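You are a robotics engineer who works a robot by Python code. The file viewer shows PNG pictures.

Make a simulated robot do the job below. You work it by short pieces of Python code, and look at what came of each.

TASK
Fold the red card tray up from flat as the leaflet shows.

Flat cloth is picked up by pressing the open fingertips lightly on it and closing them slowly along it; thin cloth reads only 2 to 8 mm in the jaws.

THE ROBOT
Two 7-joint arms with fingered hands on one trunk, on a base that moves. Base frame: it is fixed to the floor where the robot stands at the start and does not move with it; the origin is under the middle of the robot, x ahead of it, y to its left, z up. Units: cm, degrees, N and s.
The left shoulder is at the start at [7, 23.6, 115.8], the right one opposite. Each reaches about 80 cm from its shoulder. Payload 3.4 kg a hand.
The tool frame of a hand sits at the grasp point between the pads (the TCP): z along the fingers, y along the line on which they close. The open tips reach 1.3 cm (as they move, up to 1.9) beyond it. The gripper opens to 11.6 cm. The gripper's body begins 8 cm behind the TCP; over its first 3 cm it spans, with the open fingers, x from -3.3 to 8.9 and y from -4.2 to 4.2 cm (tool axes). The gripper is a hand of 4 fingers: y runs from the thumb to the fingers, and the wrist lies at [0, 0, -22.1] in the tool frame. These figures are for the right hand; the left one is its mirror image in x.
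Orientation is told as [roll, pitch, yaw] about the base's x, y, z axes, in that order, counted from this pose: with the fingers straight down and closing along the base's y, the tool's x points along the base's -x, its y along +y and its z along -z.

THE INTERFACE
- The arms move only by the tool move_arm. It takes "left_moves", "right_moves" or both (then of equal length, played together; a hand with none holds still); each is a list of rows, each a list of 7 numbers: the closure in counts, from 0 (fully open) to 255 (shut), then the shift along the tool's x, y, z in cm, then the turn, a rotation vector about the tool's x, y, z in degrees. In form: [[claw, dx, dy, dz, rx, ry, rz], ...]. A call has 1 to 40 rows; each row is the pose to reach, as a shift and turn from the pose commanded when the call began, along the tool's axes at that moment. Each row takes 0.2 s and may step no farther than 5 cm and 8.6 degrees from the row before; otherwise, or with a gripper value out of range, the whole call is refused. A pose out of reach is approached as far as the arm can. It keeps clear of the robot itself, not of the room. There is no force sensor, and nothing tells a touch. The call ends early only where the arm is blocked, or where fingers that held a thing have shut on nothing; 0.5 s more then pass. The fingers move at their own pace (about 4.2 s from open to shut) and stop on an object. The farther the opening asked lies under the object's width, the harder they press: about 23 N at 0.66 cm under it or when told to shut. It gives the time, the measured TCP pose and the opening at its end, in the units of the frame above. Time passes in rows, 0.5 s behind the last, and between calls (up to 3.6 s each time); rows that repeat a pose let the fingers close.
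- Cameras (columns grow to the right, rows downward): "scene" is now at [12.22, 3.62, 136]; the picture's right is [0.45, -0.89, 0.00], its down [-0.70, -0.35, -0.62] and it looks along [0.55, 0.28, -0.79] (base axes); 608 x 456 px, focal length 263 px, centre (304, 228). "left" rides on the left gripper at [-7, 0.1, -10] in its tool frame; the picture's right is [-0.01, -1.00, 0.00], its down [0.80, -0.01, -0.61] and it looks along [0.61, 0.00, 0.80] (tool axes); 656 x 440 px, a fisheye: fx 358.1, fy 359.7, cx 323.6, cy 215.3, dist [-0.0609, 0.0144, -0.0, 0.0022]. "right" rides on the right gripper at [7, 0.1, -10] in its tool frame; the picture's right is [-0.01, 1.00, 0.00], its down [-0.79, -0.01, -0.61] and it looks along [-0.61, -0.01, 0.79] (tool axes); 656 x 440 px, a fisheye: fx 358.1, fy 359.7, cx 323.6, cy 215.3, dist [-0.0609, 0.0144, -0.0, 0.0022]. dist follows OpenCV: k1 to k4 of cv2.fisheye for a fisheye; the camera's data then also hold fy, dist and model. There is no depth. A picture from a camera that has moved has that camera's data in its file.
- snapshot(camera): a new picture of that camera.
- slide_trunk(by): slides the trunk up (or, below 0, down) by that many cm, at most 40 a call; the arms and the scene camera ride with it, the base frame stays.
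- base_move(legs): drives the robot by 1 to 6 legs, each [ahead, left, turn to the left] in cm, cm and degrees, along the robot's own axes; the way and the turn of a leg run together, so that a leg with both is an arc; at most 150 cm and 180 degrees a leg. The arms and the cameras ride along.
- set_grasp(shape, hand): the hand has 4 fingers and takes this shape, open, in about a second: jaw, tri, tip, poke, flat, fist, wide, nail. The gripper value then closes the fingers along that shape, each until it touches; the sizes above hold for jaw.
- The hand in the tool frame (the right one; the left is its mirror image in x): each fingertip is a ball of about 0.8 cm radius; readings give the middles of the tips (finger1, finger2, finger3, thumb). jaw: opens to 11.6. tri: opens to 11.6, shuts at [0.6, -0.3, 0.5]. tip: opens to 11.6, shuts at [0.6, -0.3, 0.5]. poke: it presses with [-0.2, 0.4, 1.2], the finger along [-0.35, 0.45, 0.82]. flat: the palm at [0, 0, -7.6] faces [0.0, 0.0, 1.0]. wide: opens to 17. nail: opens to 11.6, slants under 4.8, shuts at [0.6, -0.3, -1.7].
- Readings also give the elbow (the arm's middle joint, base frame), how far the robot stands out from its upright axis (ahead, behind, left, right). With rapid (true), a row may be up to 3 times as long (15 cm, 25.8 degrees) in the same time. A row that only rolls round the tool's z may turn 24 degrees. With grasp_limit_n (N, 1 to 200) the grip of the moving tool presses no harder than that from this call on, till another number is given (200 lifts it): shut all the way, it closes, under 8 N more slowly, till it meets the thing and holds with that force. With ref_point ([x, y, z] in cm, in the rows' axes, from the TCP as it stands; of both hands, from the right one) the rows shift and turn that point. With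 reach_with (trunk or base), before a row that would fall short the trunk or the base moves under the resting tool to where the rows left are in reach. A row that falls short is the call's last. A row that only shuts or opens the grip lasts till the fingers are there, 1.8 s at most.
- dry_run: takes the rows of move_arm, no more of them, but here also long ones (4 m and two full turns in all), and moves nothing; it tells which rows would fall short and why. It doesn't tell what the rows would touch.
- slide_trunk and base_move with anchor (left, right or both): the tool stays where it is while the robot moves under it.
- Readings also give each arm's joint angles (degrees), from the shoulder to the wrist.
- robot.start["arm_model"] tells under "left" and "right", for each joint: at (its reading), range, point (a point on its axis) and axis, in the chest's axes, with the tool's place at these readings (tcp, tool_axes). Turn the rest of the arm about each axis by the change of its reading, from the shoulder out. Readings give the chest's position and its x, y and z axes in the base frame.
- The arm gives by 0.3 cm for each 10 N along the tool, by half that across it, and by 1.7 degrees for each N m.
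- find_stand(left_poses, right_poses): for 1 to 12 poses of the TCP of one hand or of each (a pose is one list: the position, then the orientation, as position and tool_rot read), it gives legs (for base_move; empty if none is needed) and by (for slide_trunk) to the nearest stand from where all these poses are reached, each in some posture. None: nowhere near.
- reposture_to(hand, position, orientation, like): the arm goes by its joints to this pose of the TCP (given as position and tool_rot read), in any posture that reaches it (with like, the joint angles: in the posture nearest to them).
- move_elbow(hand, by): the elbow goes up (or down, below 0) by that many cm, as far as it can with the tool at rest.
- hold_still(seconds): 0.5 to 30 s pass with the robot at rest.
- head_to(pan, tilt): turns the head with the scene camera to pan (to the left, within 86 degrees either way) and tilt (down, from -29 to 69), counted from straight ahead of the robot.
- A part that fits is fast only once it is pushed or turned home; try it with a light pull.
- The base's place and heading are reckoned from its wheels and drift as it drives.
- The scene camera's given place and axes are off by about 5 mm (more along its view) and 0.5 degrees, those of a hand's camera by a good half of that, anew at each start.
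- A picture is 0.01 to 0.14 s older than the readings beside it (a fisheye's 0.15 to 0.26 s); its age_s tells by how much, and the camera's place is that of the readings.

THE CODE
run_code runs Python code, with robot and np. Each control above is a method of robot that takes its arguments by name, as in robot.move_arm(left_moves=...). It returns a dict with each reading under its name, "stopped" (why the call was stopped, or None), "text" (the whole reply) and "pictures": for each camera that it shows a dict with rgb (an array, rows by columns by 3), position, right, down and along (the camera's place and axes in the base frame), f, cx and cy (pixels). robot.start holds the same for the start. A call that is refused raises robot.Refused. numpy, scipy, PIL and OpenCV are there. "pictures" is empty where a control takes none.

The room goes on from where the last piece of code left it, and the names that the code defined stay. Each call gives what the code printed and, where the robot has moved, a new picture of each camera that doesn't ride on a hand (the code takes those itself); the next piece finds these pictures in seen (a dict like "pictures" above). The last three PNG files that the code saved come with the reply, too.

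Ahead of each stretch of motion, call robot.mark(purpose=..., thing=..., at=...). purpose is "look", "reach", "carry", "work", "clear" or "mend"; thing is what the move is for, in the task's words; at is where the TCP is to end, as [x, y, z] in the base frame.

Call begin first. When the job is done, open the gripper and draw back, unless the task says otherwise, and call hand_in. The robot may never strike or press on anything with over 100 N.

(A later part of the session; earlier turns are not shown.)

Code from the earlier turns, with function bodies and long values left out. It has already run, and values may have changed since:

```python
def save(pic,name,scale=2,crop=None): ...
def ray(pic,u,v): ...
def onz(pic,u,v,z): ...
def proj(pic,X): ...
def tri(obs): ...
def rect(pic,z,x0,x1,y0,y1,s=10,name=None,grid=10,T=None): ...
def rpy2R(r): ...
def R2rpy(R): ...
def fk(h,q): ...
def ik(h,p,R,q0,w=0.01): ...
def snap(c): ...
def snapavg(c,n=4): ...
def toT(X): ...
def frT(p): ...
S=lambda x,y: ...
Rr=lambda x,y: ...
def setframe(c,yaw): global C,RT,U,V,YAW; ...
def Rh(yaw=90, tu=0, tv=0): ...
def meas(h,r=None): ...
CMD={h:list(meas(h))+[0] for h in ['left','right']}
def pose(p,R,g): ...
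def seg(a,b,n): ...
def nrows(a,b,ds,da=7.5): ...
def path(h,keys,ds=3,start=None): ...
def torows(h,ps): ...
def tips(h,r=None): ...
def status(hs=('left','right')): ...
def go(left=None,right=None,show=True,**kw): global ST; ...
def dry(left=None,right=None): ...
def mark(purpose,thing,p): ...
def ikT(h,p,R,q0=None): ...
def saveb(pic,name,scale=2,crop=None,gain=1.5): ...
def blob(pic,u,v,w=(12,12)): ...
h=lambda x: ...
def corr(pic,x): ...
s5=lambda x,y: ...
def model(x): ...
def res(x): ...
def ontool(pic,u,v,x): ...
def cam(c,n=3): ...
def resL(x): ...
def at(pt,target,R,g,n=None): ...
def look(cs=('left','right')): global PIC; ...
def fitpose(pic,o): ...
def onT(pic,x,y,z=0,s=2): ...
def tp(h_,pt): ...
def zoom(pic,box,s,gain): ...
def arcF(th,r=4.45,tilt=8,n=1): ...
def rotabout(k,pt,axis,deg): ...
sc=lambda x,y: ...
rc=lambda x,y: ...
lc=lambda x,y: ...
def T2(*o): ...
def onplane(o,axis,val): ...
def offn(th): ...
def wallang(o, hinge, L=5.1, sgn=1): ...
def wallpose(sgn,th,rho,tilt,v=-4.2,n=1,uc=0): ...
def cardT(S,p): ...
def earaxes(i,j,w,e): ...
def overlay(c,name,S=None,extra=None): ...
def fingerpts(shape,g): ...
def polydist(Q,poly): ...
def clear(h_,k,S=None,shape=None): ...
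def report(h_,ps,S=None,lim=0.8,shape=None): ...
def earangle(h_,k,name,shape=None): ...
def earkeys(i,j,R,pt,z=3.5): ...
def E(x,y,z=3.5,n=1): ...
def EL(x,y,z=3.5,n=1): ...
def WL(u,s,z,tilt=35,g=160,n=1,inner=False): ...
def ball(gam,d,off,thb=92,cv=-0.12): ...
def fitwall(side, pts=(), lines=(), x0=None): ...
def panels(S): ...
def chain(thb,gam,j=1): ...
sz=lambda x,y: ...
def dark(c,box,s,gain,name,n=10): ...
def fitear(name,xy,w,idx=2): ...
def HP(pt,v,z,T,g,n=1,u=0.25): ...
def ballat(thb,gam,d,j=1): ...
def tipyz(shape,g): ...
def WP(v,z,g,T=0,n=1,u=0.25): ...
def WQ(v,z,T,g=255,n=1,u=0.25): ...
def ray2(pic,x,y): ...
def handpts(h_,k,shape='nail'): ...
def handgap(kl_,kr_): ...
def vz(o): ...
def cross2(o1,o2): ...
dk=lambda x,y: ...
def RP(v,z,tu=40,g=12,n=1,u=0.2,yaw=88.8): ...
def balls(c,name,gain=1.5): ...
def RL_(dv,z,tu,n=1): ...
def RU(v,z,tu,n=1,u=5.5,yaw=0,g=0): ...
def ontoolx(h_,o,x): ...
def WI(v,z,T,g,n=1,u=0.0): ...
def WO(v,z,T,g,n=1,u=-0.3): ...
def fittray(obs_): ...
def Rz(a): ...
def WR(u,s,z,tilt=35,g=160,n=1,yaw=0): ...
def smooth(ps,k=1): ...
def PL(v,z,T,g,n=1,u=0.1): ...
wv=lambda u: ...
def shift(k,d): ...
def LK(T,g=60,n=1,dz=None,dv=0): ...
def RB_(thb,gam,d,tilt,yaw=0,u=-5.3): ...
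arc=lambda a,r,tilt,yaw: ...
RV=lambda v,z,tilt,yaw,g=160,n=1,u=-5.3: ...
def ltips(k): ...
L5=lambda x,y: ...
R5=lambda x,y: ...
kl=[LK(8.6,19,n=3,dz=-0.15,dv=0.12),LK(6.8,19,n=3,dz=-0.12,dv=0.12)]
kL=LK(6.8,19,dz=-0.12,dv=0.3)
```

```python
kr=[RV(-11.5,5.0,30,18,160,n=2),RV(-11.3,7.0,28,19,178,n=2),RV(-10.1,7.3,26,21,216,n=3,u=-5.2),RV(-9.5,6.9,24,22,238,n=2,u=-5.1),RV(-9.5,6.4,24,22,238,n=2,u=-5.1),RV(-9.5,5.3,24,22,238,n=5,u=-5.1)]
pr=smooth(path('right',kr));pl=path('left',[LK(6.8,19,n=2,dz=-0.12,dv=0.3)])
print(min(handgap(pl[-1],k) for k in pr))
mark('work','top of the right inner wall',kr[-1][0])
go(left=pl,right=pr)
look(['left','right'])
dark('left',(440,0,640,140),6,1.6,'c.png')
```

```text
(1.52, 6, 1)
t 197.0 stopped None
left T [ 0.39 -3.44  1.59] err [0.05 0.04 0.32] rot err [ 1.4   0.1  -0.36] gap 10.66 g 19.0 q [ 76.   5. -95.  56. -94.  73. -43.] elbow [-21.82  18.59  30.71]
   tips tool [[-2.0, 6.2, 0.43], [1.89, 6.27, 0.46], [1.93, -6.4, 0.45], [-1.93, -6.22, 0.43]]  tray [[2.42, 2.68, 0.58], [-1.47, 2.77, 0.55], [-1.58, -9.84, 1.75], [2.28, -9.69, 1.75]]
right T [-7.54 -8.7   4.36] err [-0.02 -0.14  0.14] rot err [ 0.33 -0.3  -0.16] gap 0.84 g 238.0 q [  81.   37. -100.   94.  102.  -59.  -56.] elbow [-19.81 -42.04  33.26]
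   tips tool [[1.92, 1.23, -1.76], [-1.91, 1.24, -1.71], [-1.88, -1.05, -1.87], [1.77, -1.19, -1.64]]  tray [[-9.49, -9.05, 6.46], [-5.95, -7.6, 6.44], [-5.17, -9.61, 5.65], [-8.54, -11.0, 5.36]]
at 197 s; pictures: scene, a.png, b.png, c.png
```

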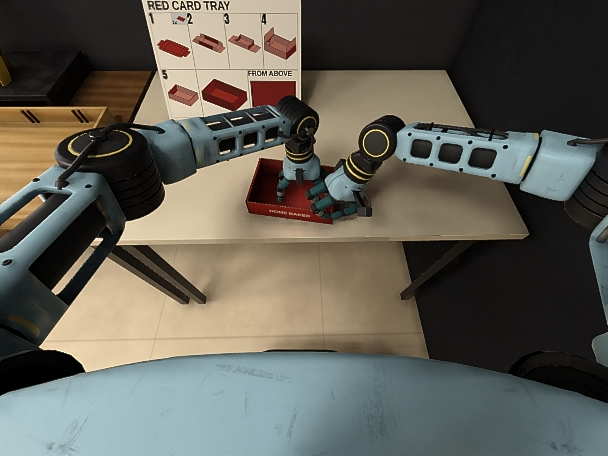

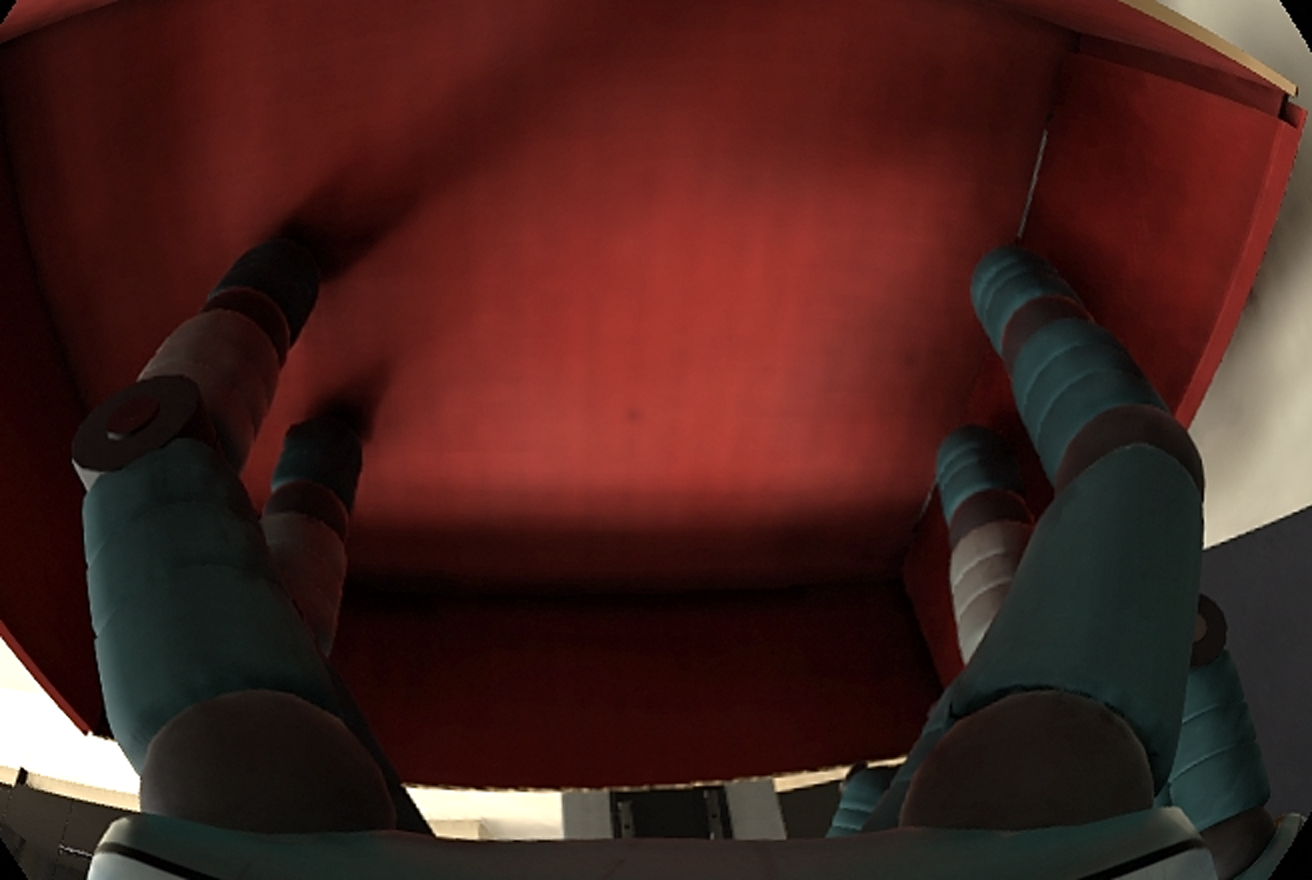

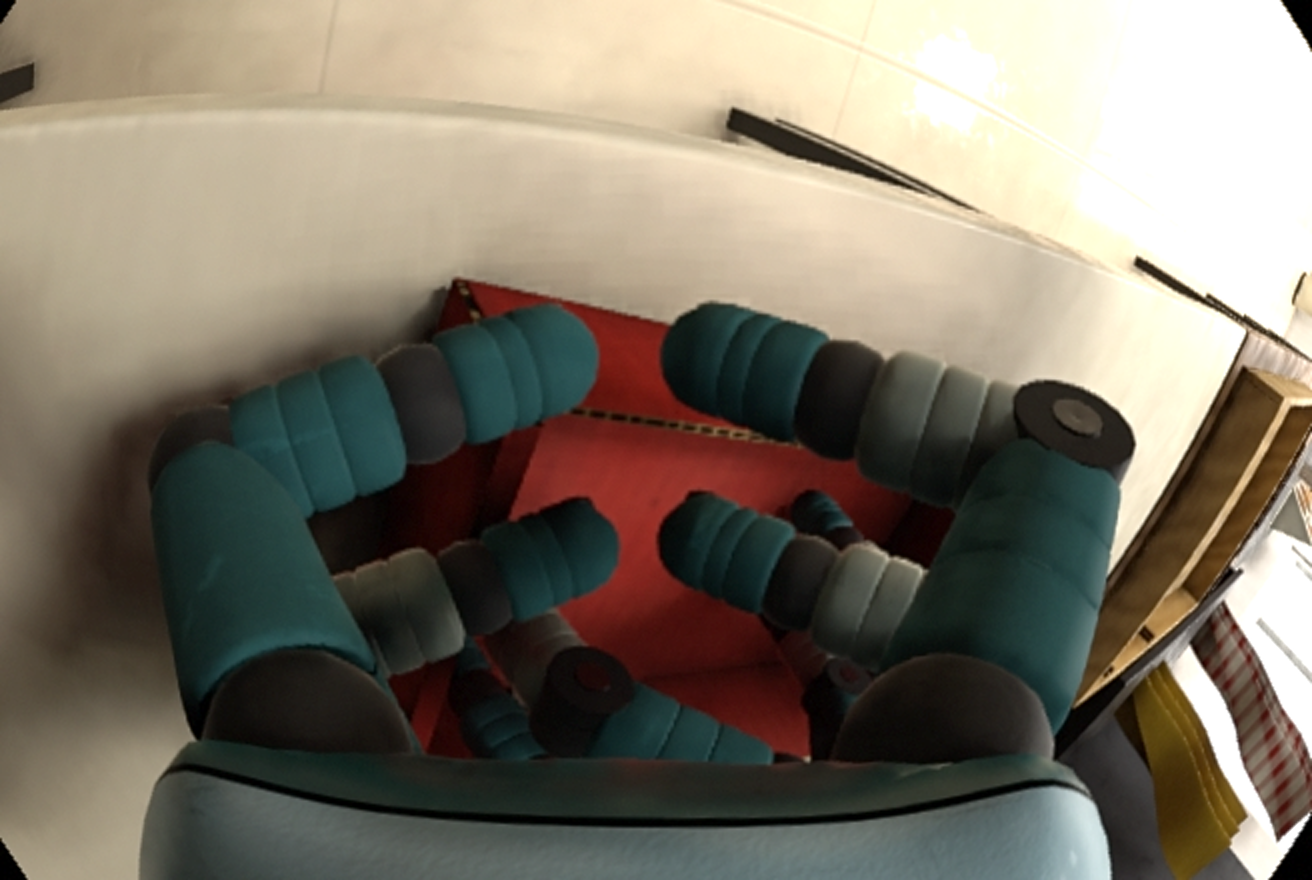

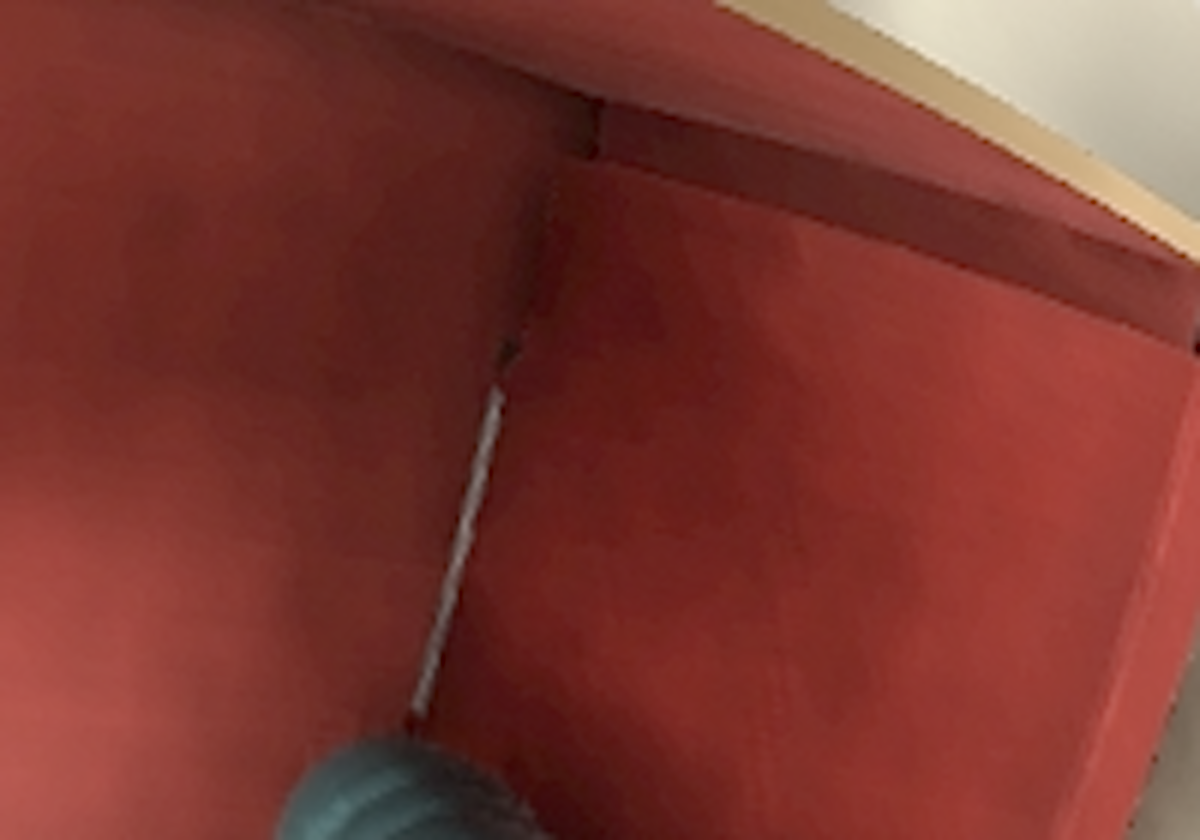

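```python
kr=[RV(-9.55,4.85,21.5,22,238,n=4,u=-5.1)]
print(handgap(CMD['left'],kr[0]))
mark('work','top of the right inner wall',kr[-1][0])
go(right=path('right',kr));status(['left'])
look(['left','right'])
dark('left',(456,0,656,140),6,1.6,'c.png')
```

```text
(1.54, 6, 1)
t 198.6 stopped None
right T [-7.48 -8.69  4.18] err [ 0.03 -0.03  0.49] rot err [ 0.02 -0.85 -0.26] gap 0.79 g 238.0 q [  82.   35. -102.   94.   99.  -60.  -54.] elbow [-19.65 -41.43  33.48]
   tips tool [[1.92, 1.23, -1.76], [-1.91, 1.24, -1.71], [-1.91, -0.84, -2.0], [1.77, -1.19, -1.64]]  tray [[-9.48, -8.94, 6.24], [-5.93, -7.49, 6.25], [-5.17, -9.39, 5.77], [-8.51, -10.93, 5.26]]
t 198.6 stopped None
left T [ 0.35 -3.41  1.62] err [0.02 0.08 0.35] rot err [ 1.2  -0.31 -0.55] gap 10.64 g 19.0 q [ 76.   5. -95.  56. -94.  73. -43.] elbow [-21.82  18.59  30.71]
   tips tool [[-1.88, 6.18, 0.49], [1.87, 6.16, 0.49], [1.9, -6.13, 0.59], [-1.93, -6.22, 0.43]]  tray [[2.3, 2.68, 0.54], [-1.45, 2.69, 0.53], [-1.61, -9.55, 1.62], [2.22, -9.66, 1.81]]
at 199 s; pictures: scene, a.png, b.png, c.png
```

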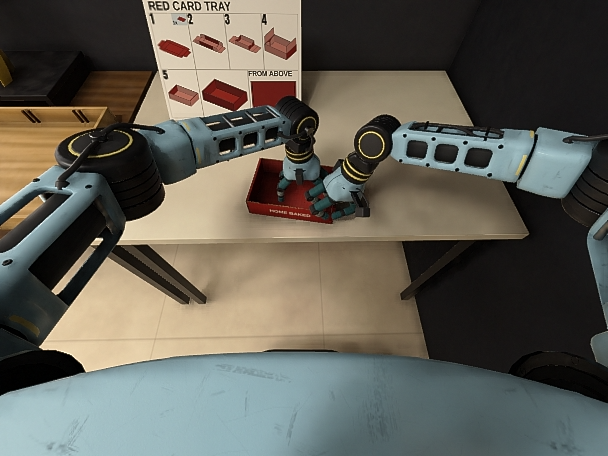

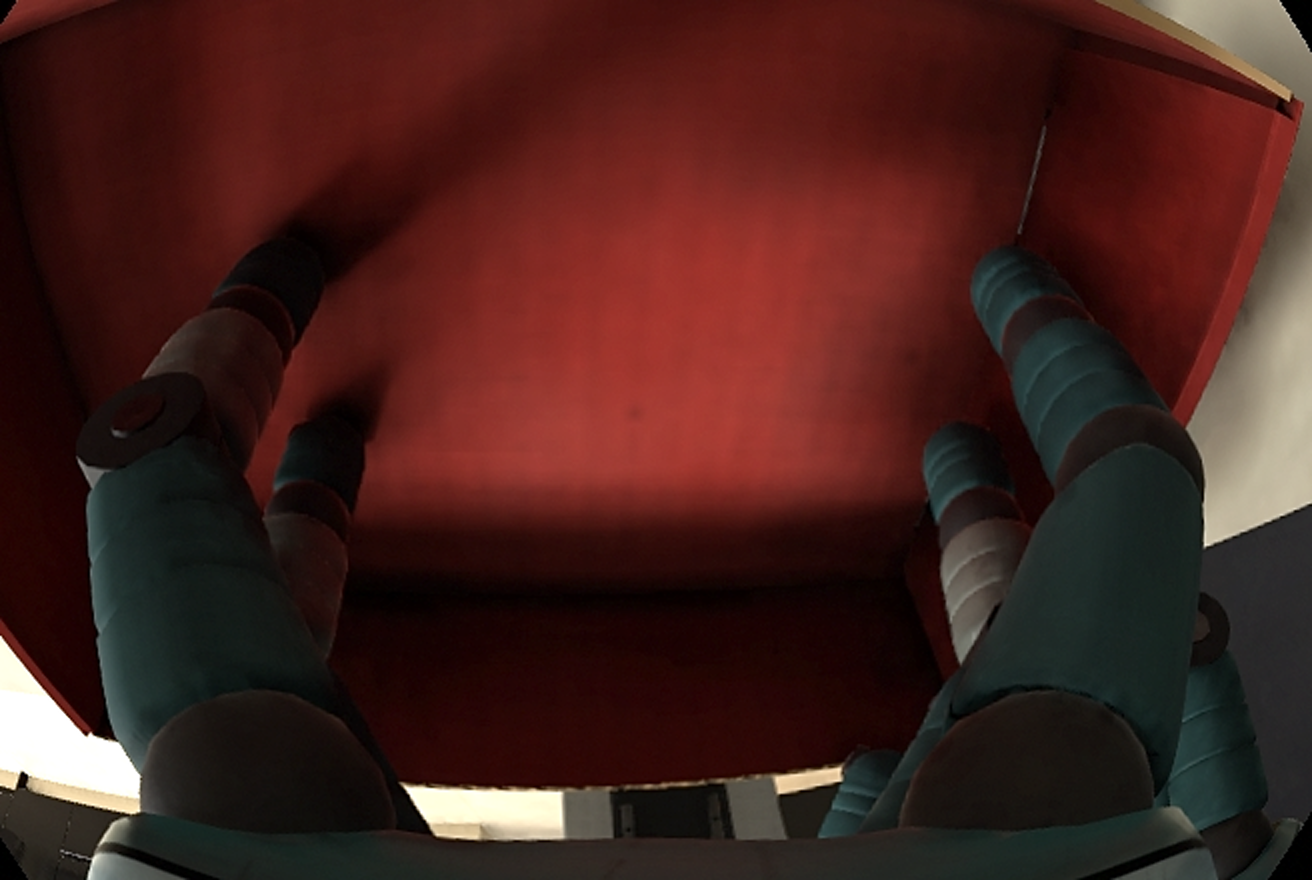

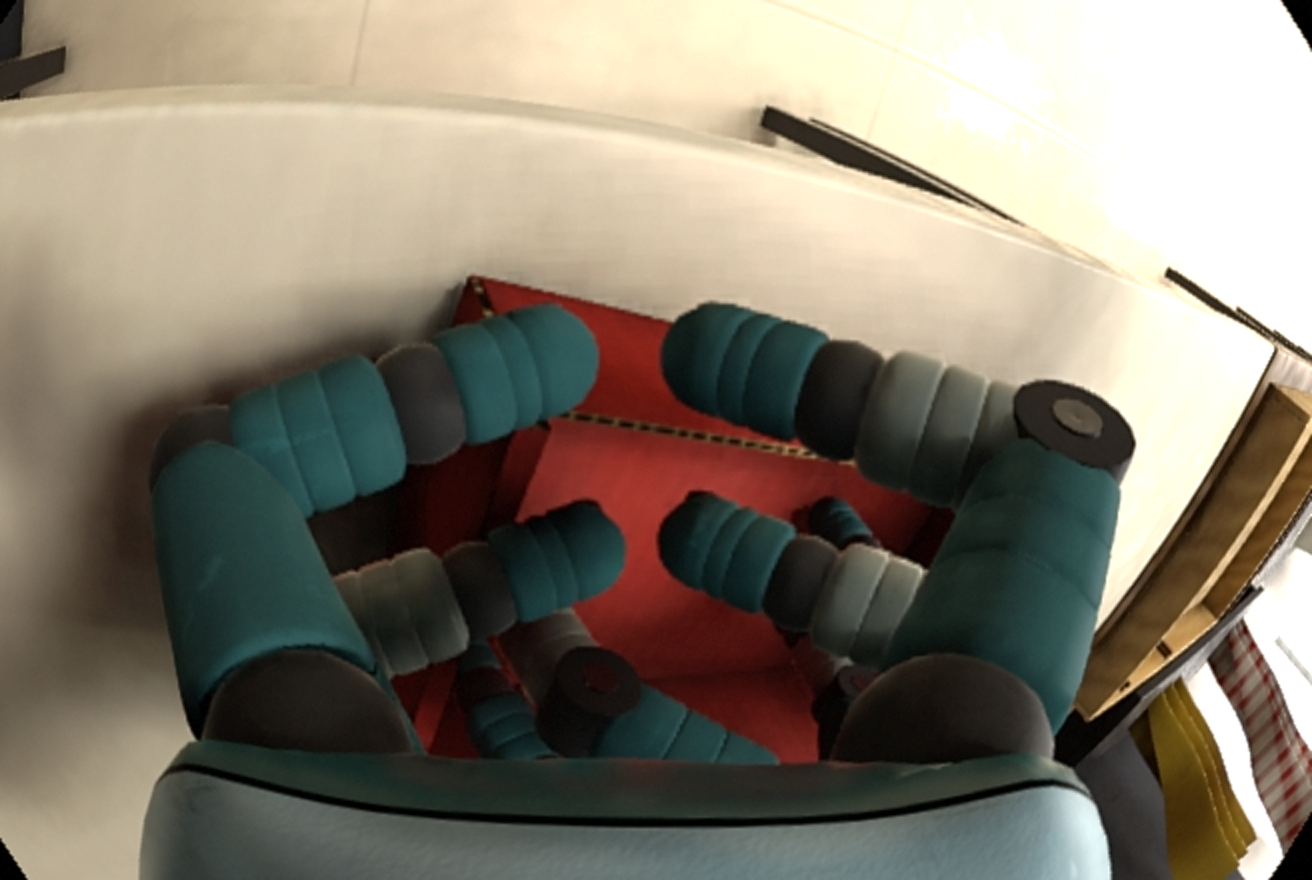

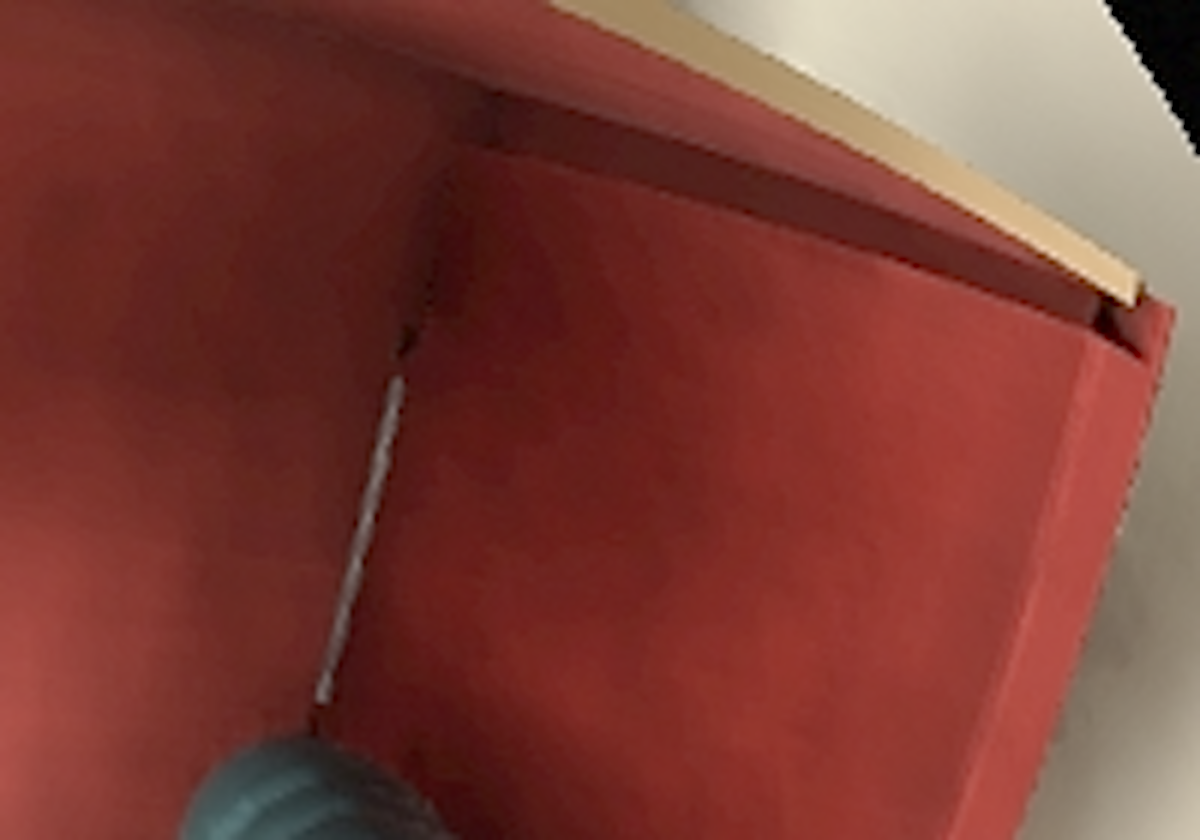

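```python
dark('left',(490,45,550,130),12,2.5,'a.png',n=20)
dark('left',(435,195,495,305),10,3.5,'b.png',n=20)
dark('right',(190,120,380,390),4,1.8,'c.png')
```

```text
at 199 s; pictures: a.png, b.png, c.png
```

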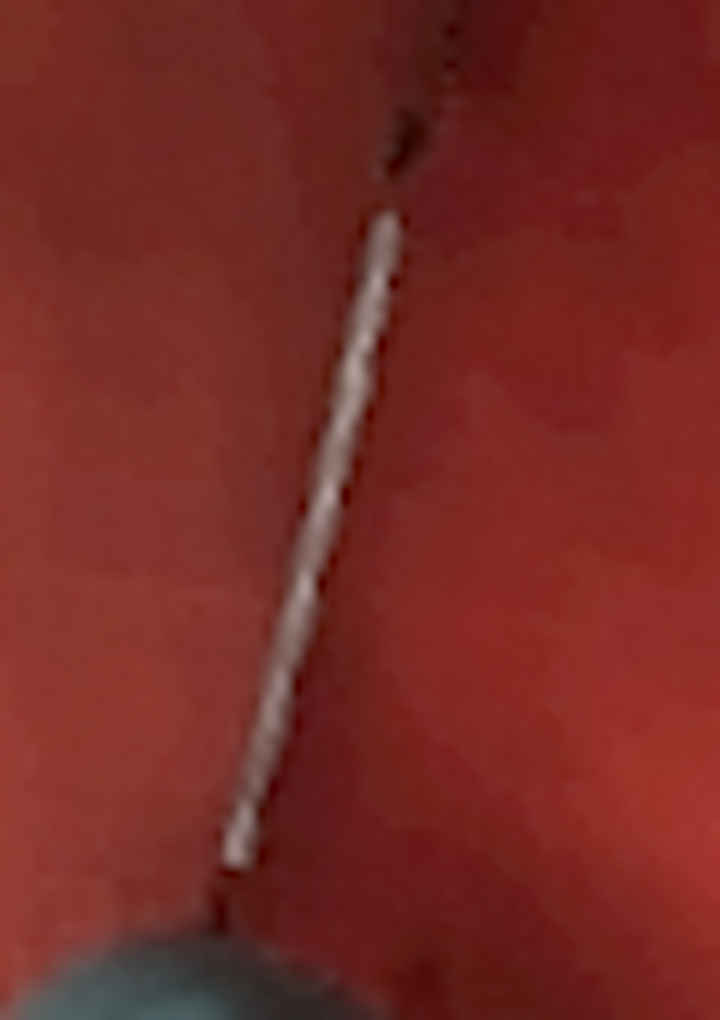

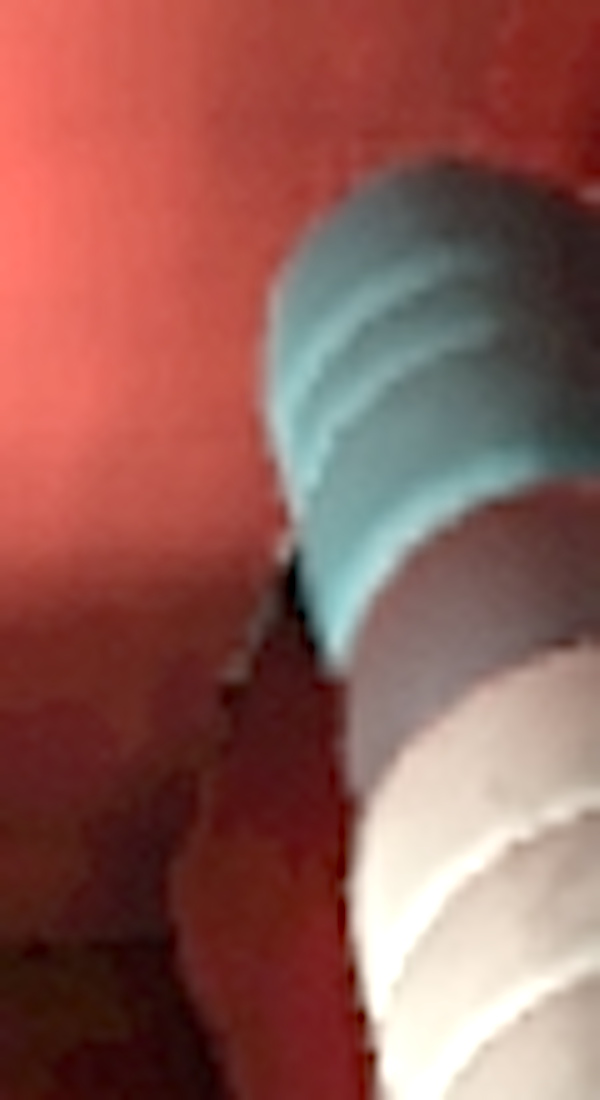

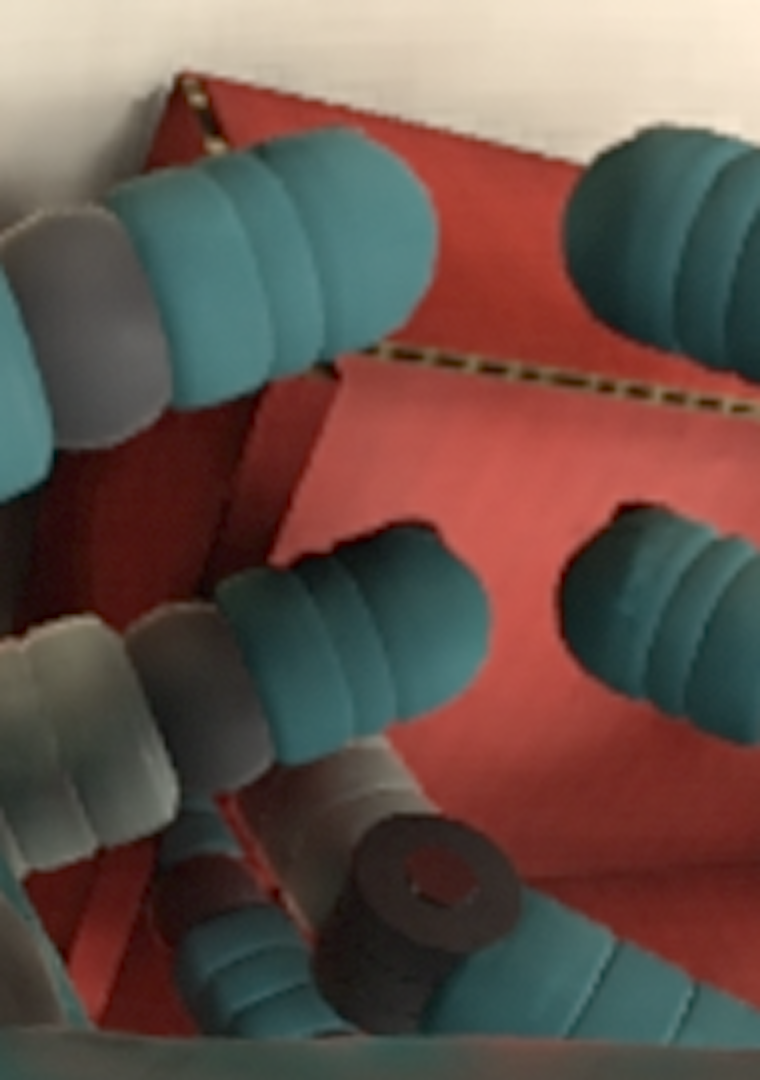

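```python
kl=[LK(6.3,9,n=4,dz=-0.12,dv=0.3)]
print([ltips(k) for k in kl],handgap(kl[-1],CMD['right']))
mark('work','right inner wall of the tray',kl[-1][0])
go(left=path('left',kl));status(['right'])
look(['left'])
dark('left',(435,195,495,305),10,3.5,'b.png',n=20)
dark('left',(456,0,656,140),6,1.6,'c.png')
```

```text
[[[0.33, 2.55, 0.01], [0.33, -10.17, 1.41]]] (1.31, 6, 1)
t 200.4 stopped None
left T [ 0.33 -3.72  1.63] err [-0.    0.04  0.43] rot err [ 1.2   0.1  -0.16] gap 11.12 g 9.0 q [ 76.   3. -95.  54. -94.  74. -44.] elbow [-21.8   17.88  30.94]
   tips tool [[-1.82, 6.42, 0.49], [1.91, 6.39, 0.57], [1.95, -6.26, 0.5], [-1.9, -6.41, 0.35]]  tray [[2.16, 2.63, 0.57], [-1.57, 2.6, 0.5], [-1.64, -9.99, 1.7], [2.21, -10.14, 1.85]]
t 200.4 stopped None
right T [-7.58 -8.58  4.22] err [-0.07  0.08  0.53] rot err [-0.18 -1.15 -0.16] gap 0.8 g 238.0 q [  82.   35. -102.   94.   99.  -60.  -53.] elbow [-19.56 -41.59  33.6 ]
   tips tool [[1.92, 1.23, -1.76], [-1.91, 1.24, -1.71], [-1.89, -1.06, -1.81], [1.77, -1.19, -1.64]]  tray [[-9.59, -8.82, 6.27], [-6.04, -7.37, 6.3], [-5.24, -9.4, 5.57], [-8.61, -10.82, 5.3]]
at 200 s; pictures: scene, a.png, b.png, c.png
```

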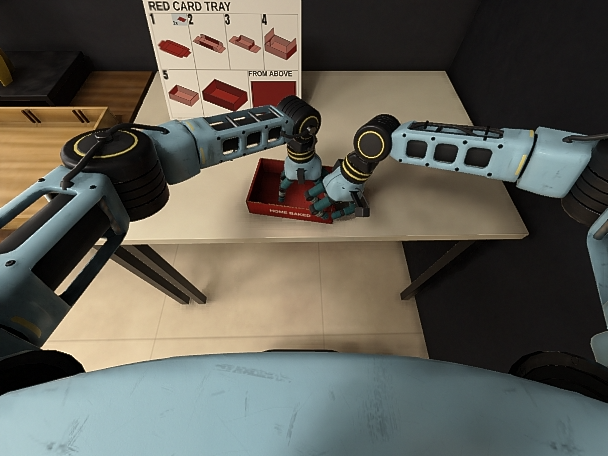

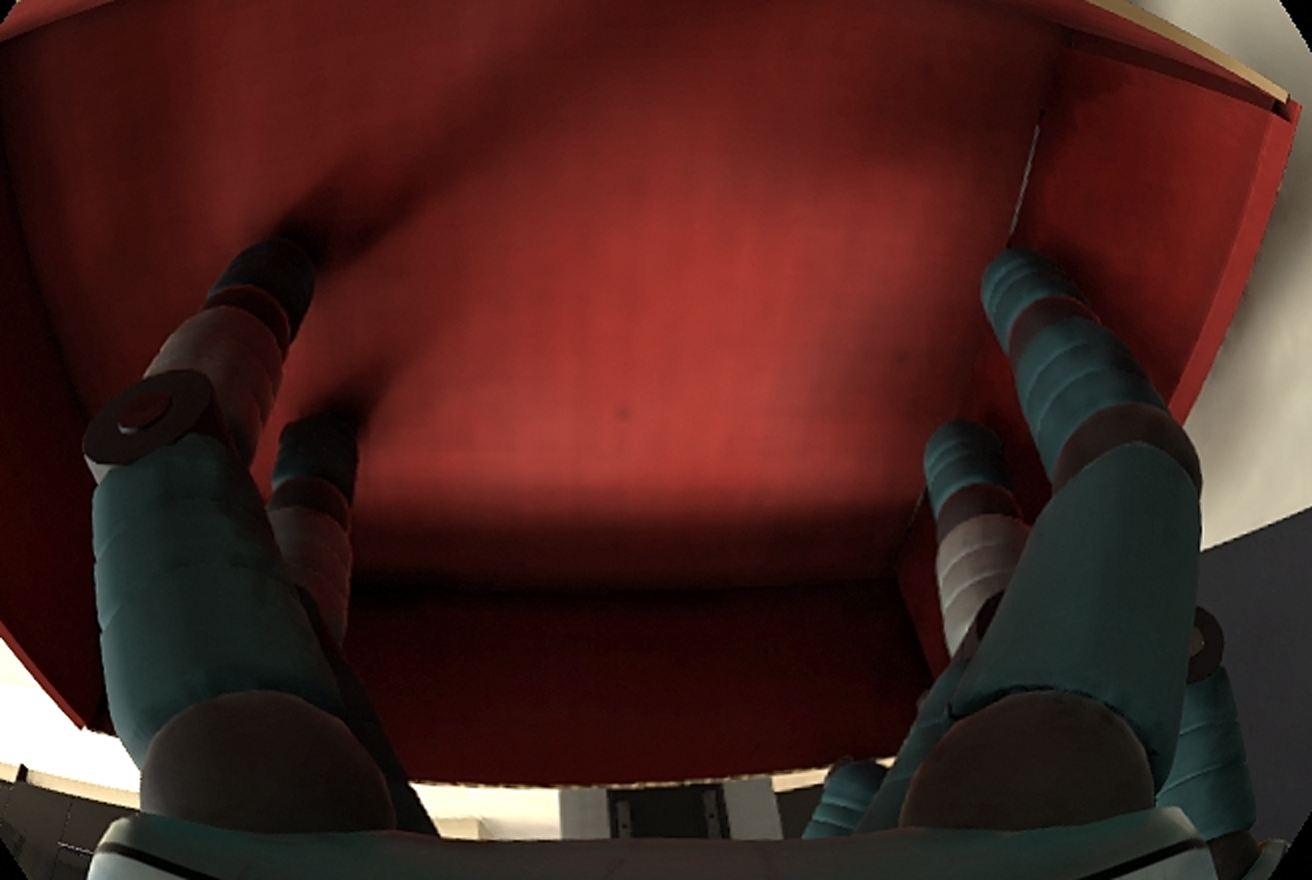

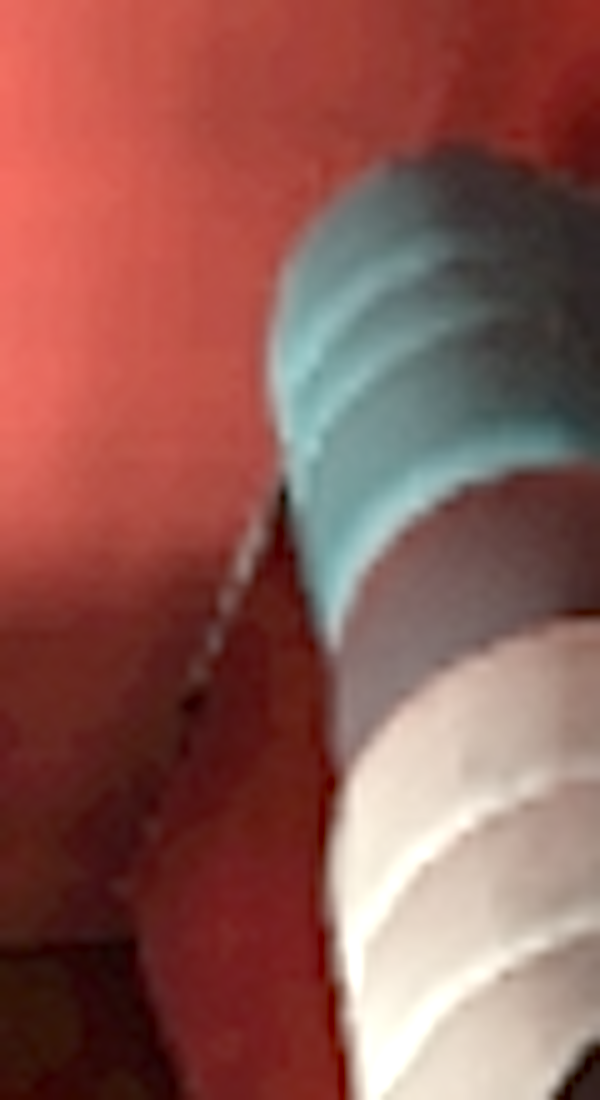

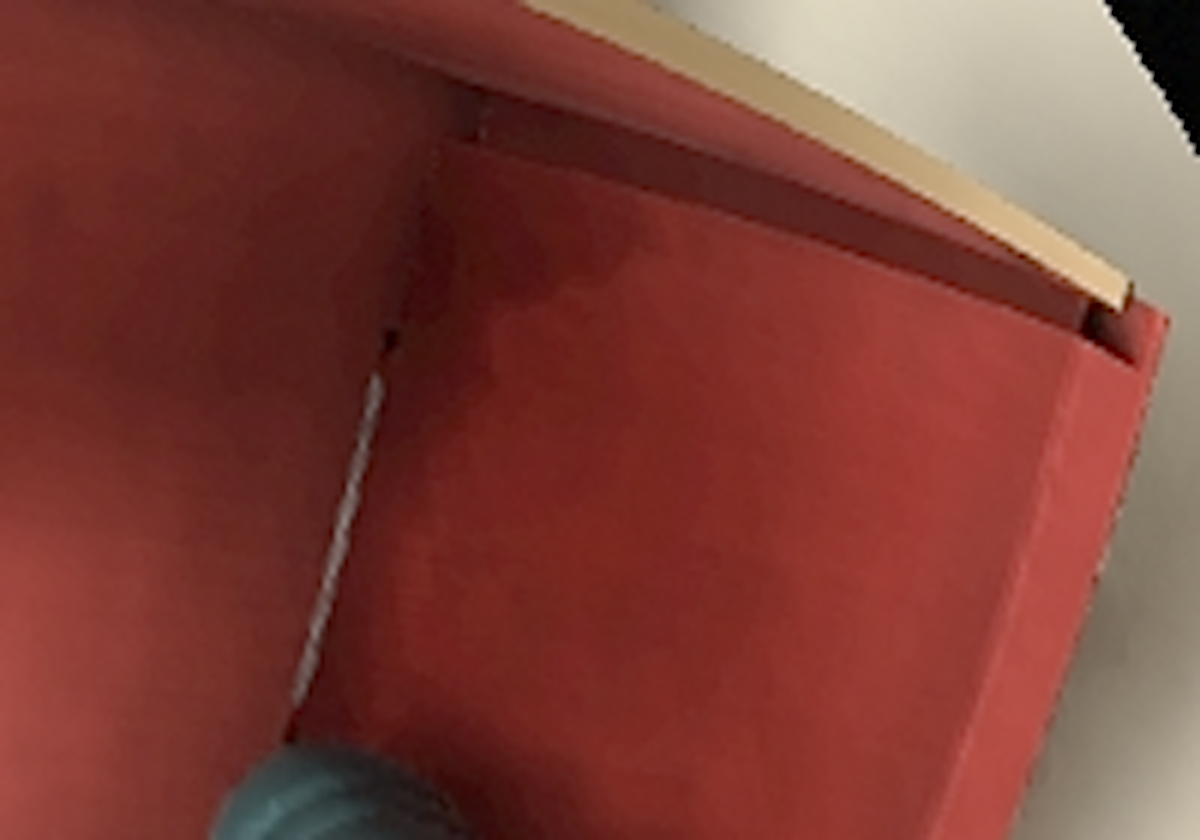

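```python
dark('left',(0,0,110,230),5,4,'a.png',n=20)
dark('left',(606,30,656,90),16,1.3,'b.png',n=20)
dark('right',(230,190,330,320),8,2.2,'c.png',n=20)
```

```text
at 200 s; pictures: a.png, b.png, c.png
```

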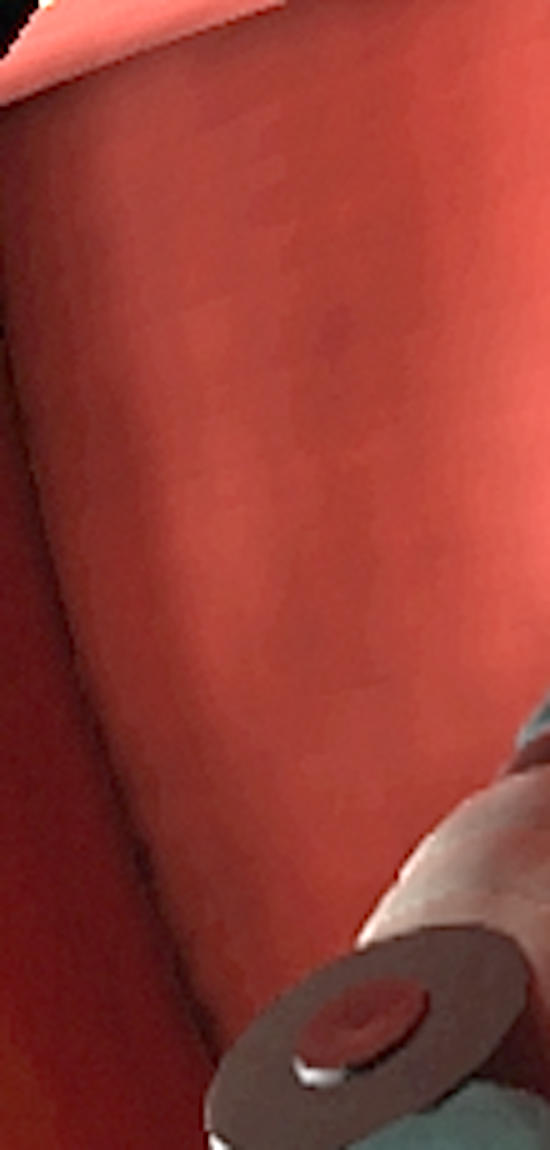

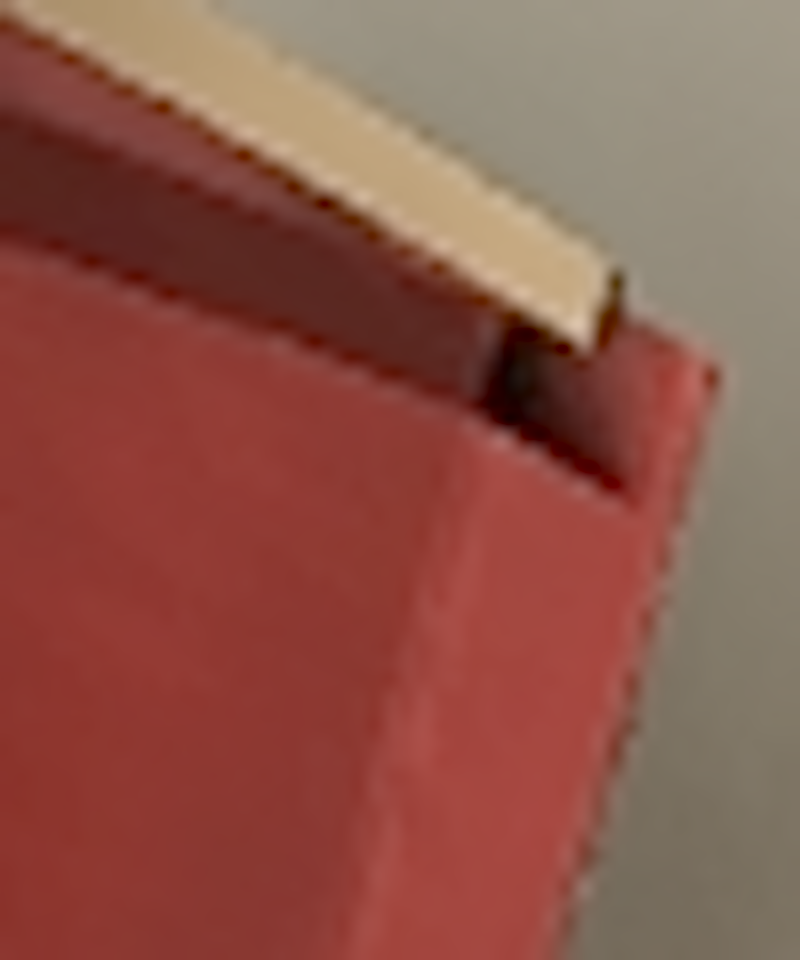

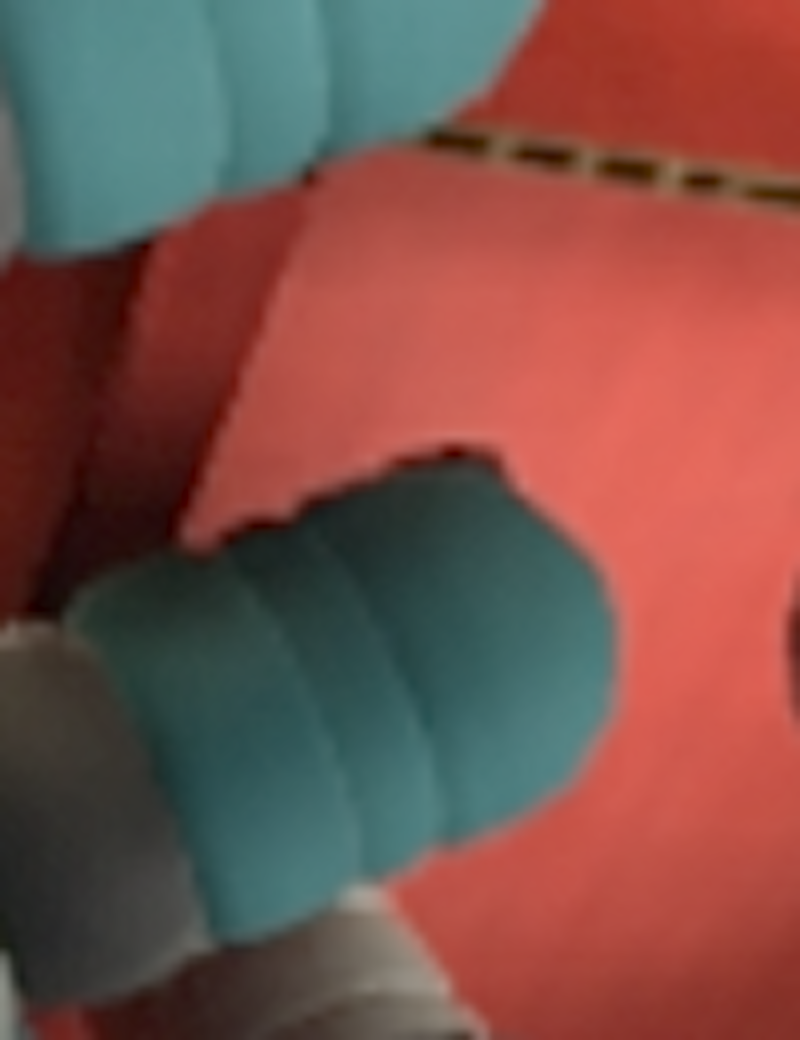

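```python
kl=[LK(6.3,9,n=2,dz=0.45,dv=0.65),LK(6.3,9,n=2,dz=0.85,dv=1.3)]
kr=[list(CMD['right'])+[3],RV(-9.55,6.9,21.5,22,238,n=5,u=-5.1)]
mark('clear','red card tray',kr[-1][0])
go(left=path('left',kl),right=path('right',kr))
look(['left','right'])
dark('left',(456,0,656,160),6,1.6,'c.png')
```

```text
t 203.5 stopped None
left T [ 0.27 -2.76  1.91] err [-0.07 -0.   -0.26] rot err [0.2  0.3  0.14] gap 11.04 g 9.0 q [ 77.   7. -95.  59. -94.  73. -43.] elbow [-21.82  19.85  30.99]
   tips tool [[-1.85, 6.35, 0.41], [1.88, 6.43, 0.55], [2.0, -6.41, 0.51], [-1.9, -6.41, 0.35]]  tray [[2.09, 3.52, 0.82], [-1.64, 3.57, 0.69], [-1.72, -9.19, 2.1], [2.18, -9.17, 2.24]]
right T [-7.52 -8.7   5.82] err [-0.01 -0.04  0.08] rot err [ 0.   -0.   -0.16] gap 0.85 g 238.0 q [  83.   36. -100.   95.  100.  -62.  -53.] elbow [-19.68 -41.86  33.93]
   tips tool [[1.92, 1.23, -1.76], [-1.91, 1.24, -1.71], [-1.91, -1.17, -1.67], [1.77, -1.19, -1.64]]  tray [[-9.49, -8.95, 7.91], [-5.95, -7.5, 7.87], [-5.12, -9.56, 6.95], [-8.53, -10.94, 6.91]]
at 203 s; pictures: scene, a.png, b.png, c.png
```

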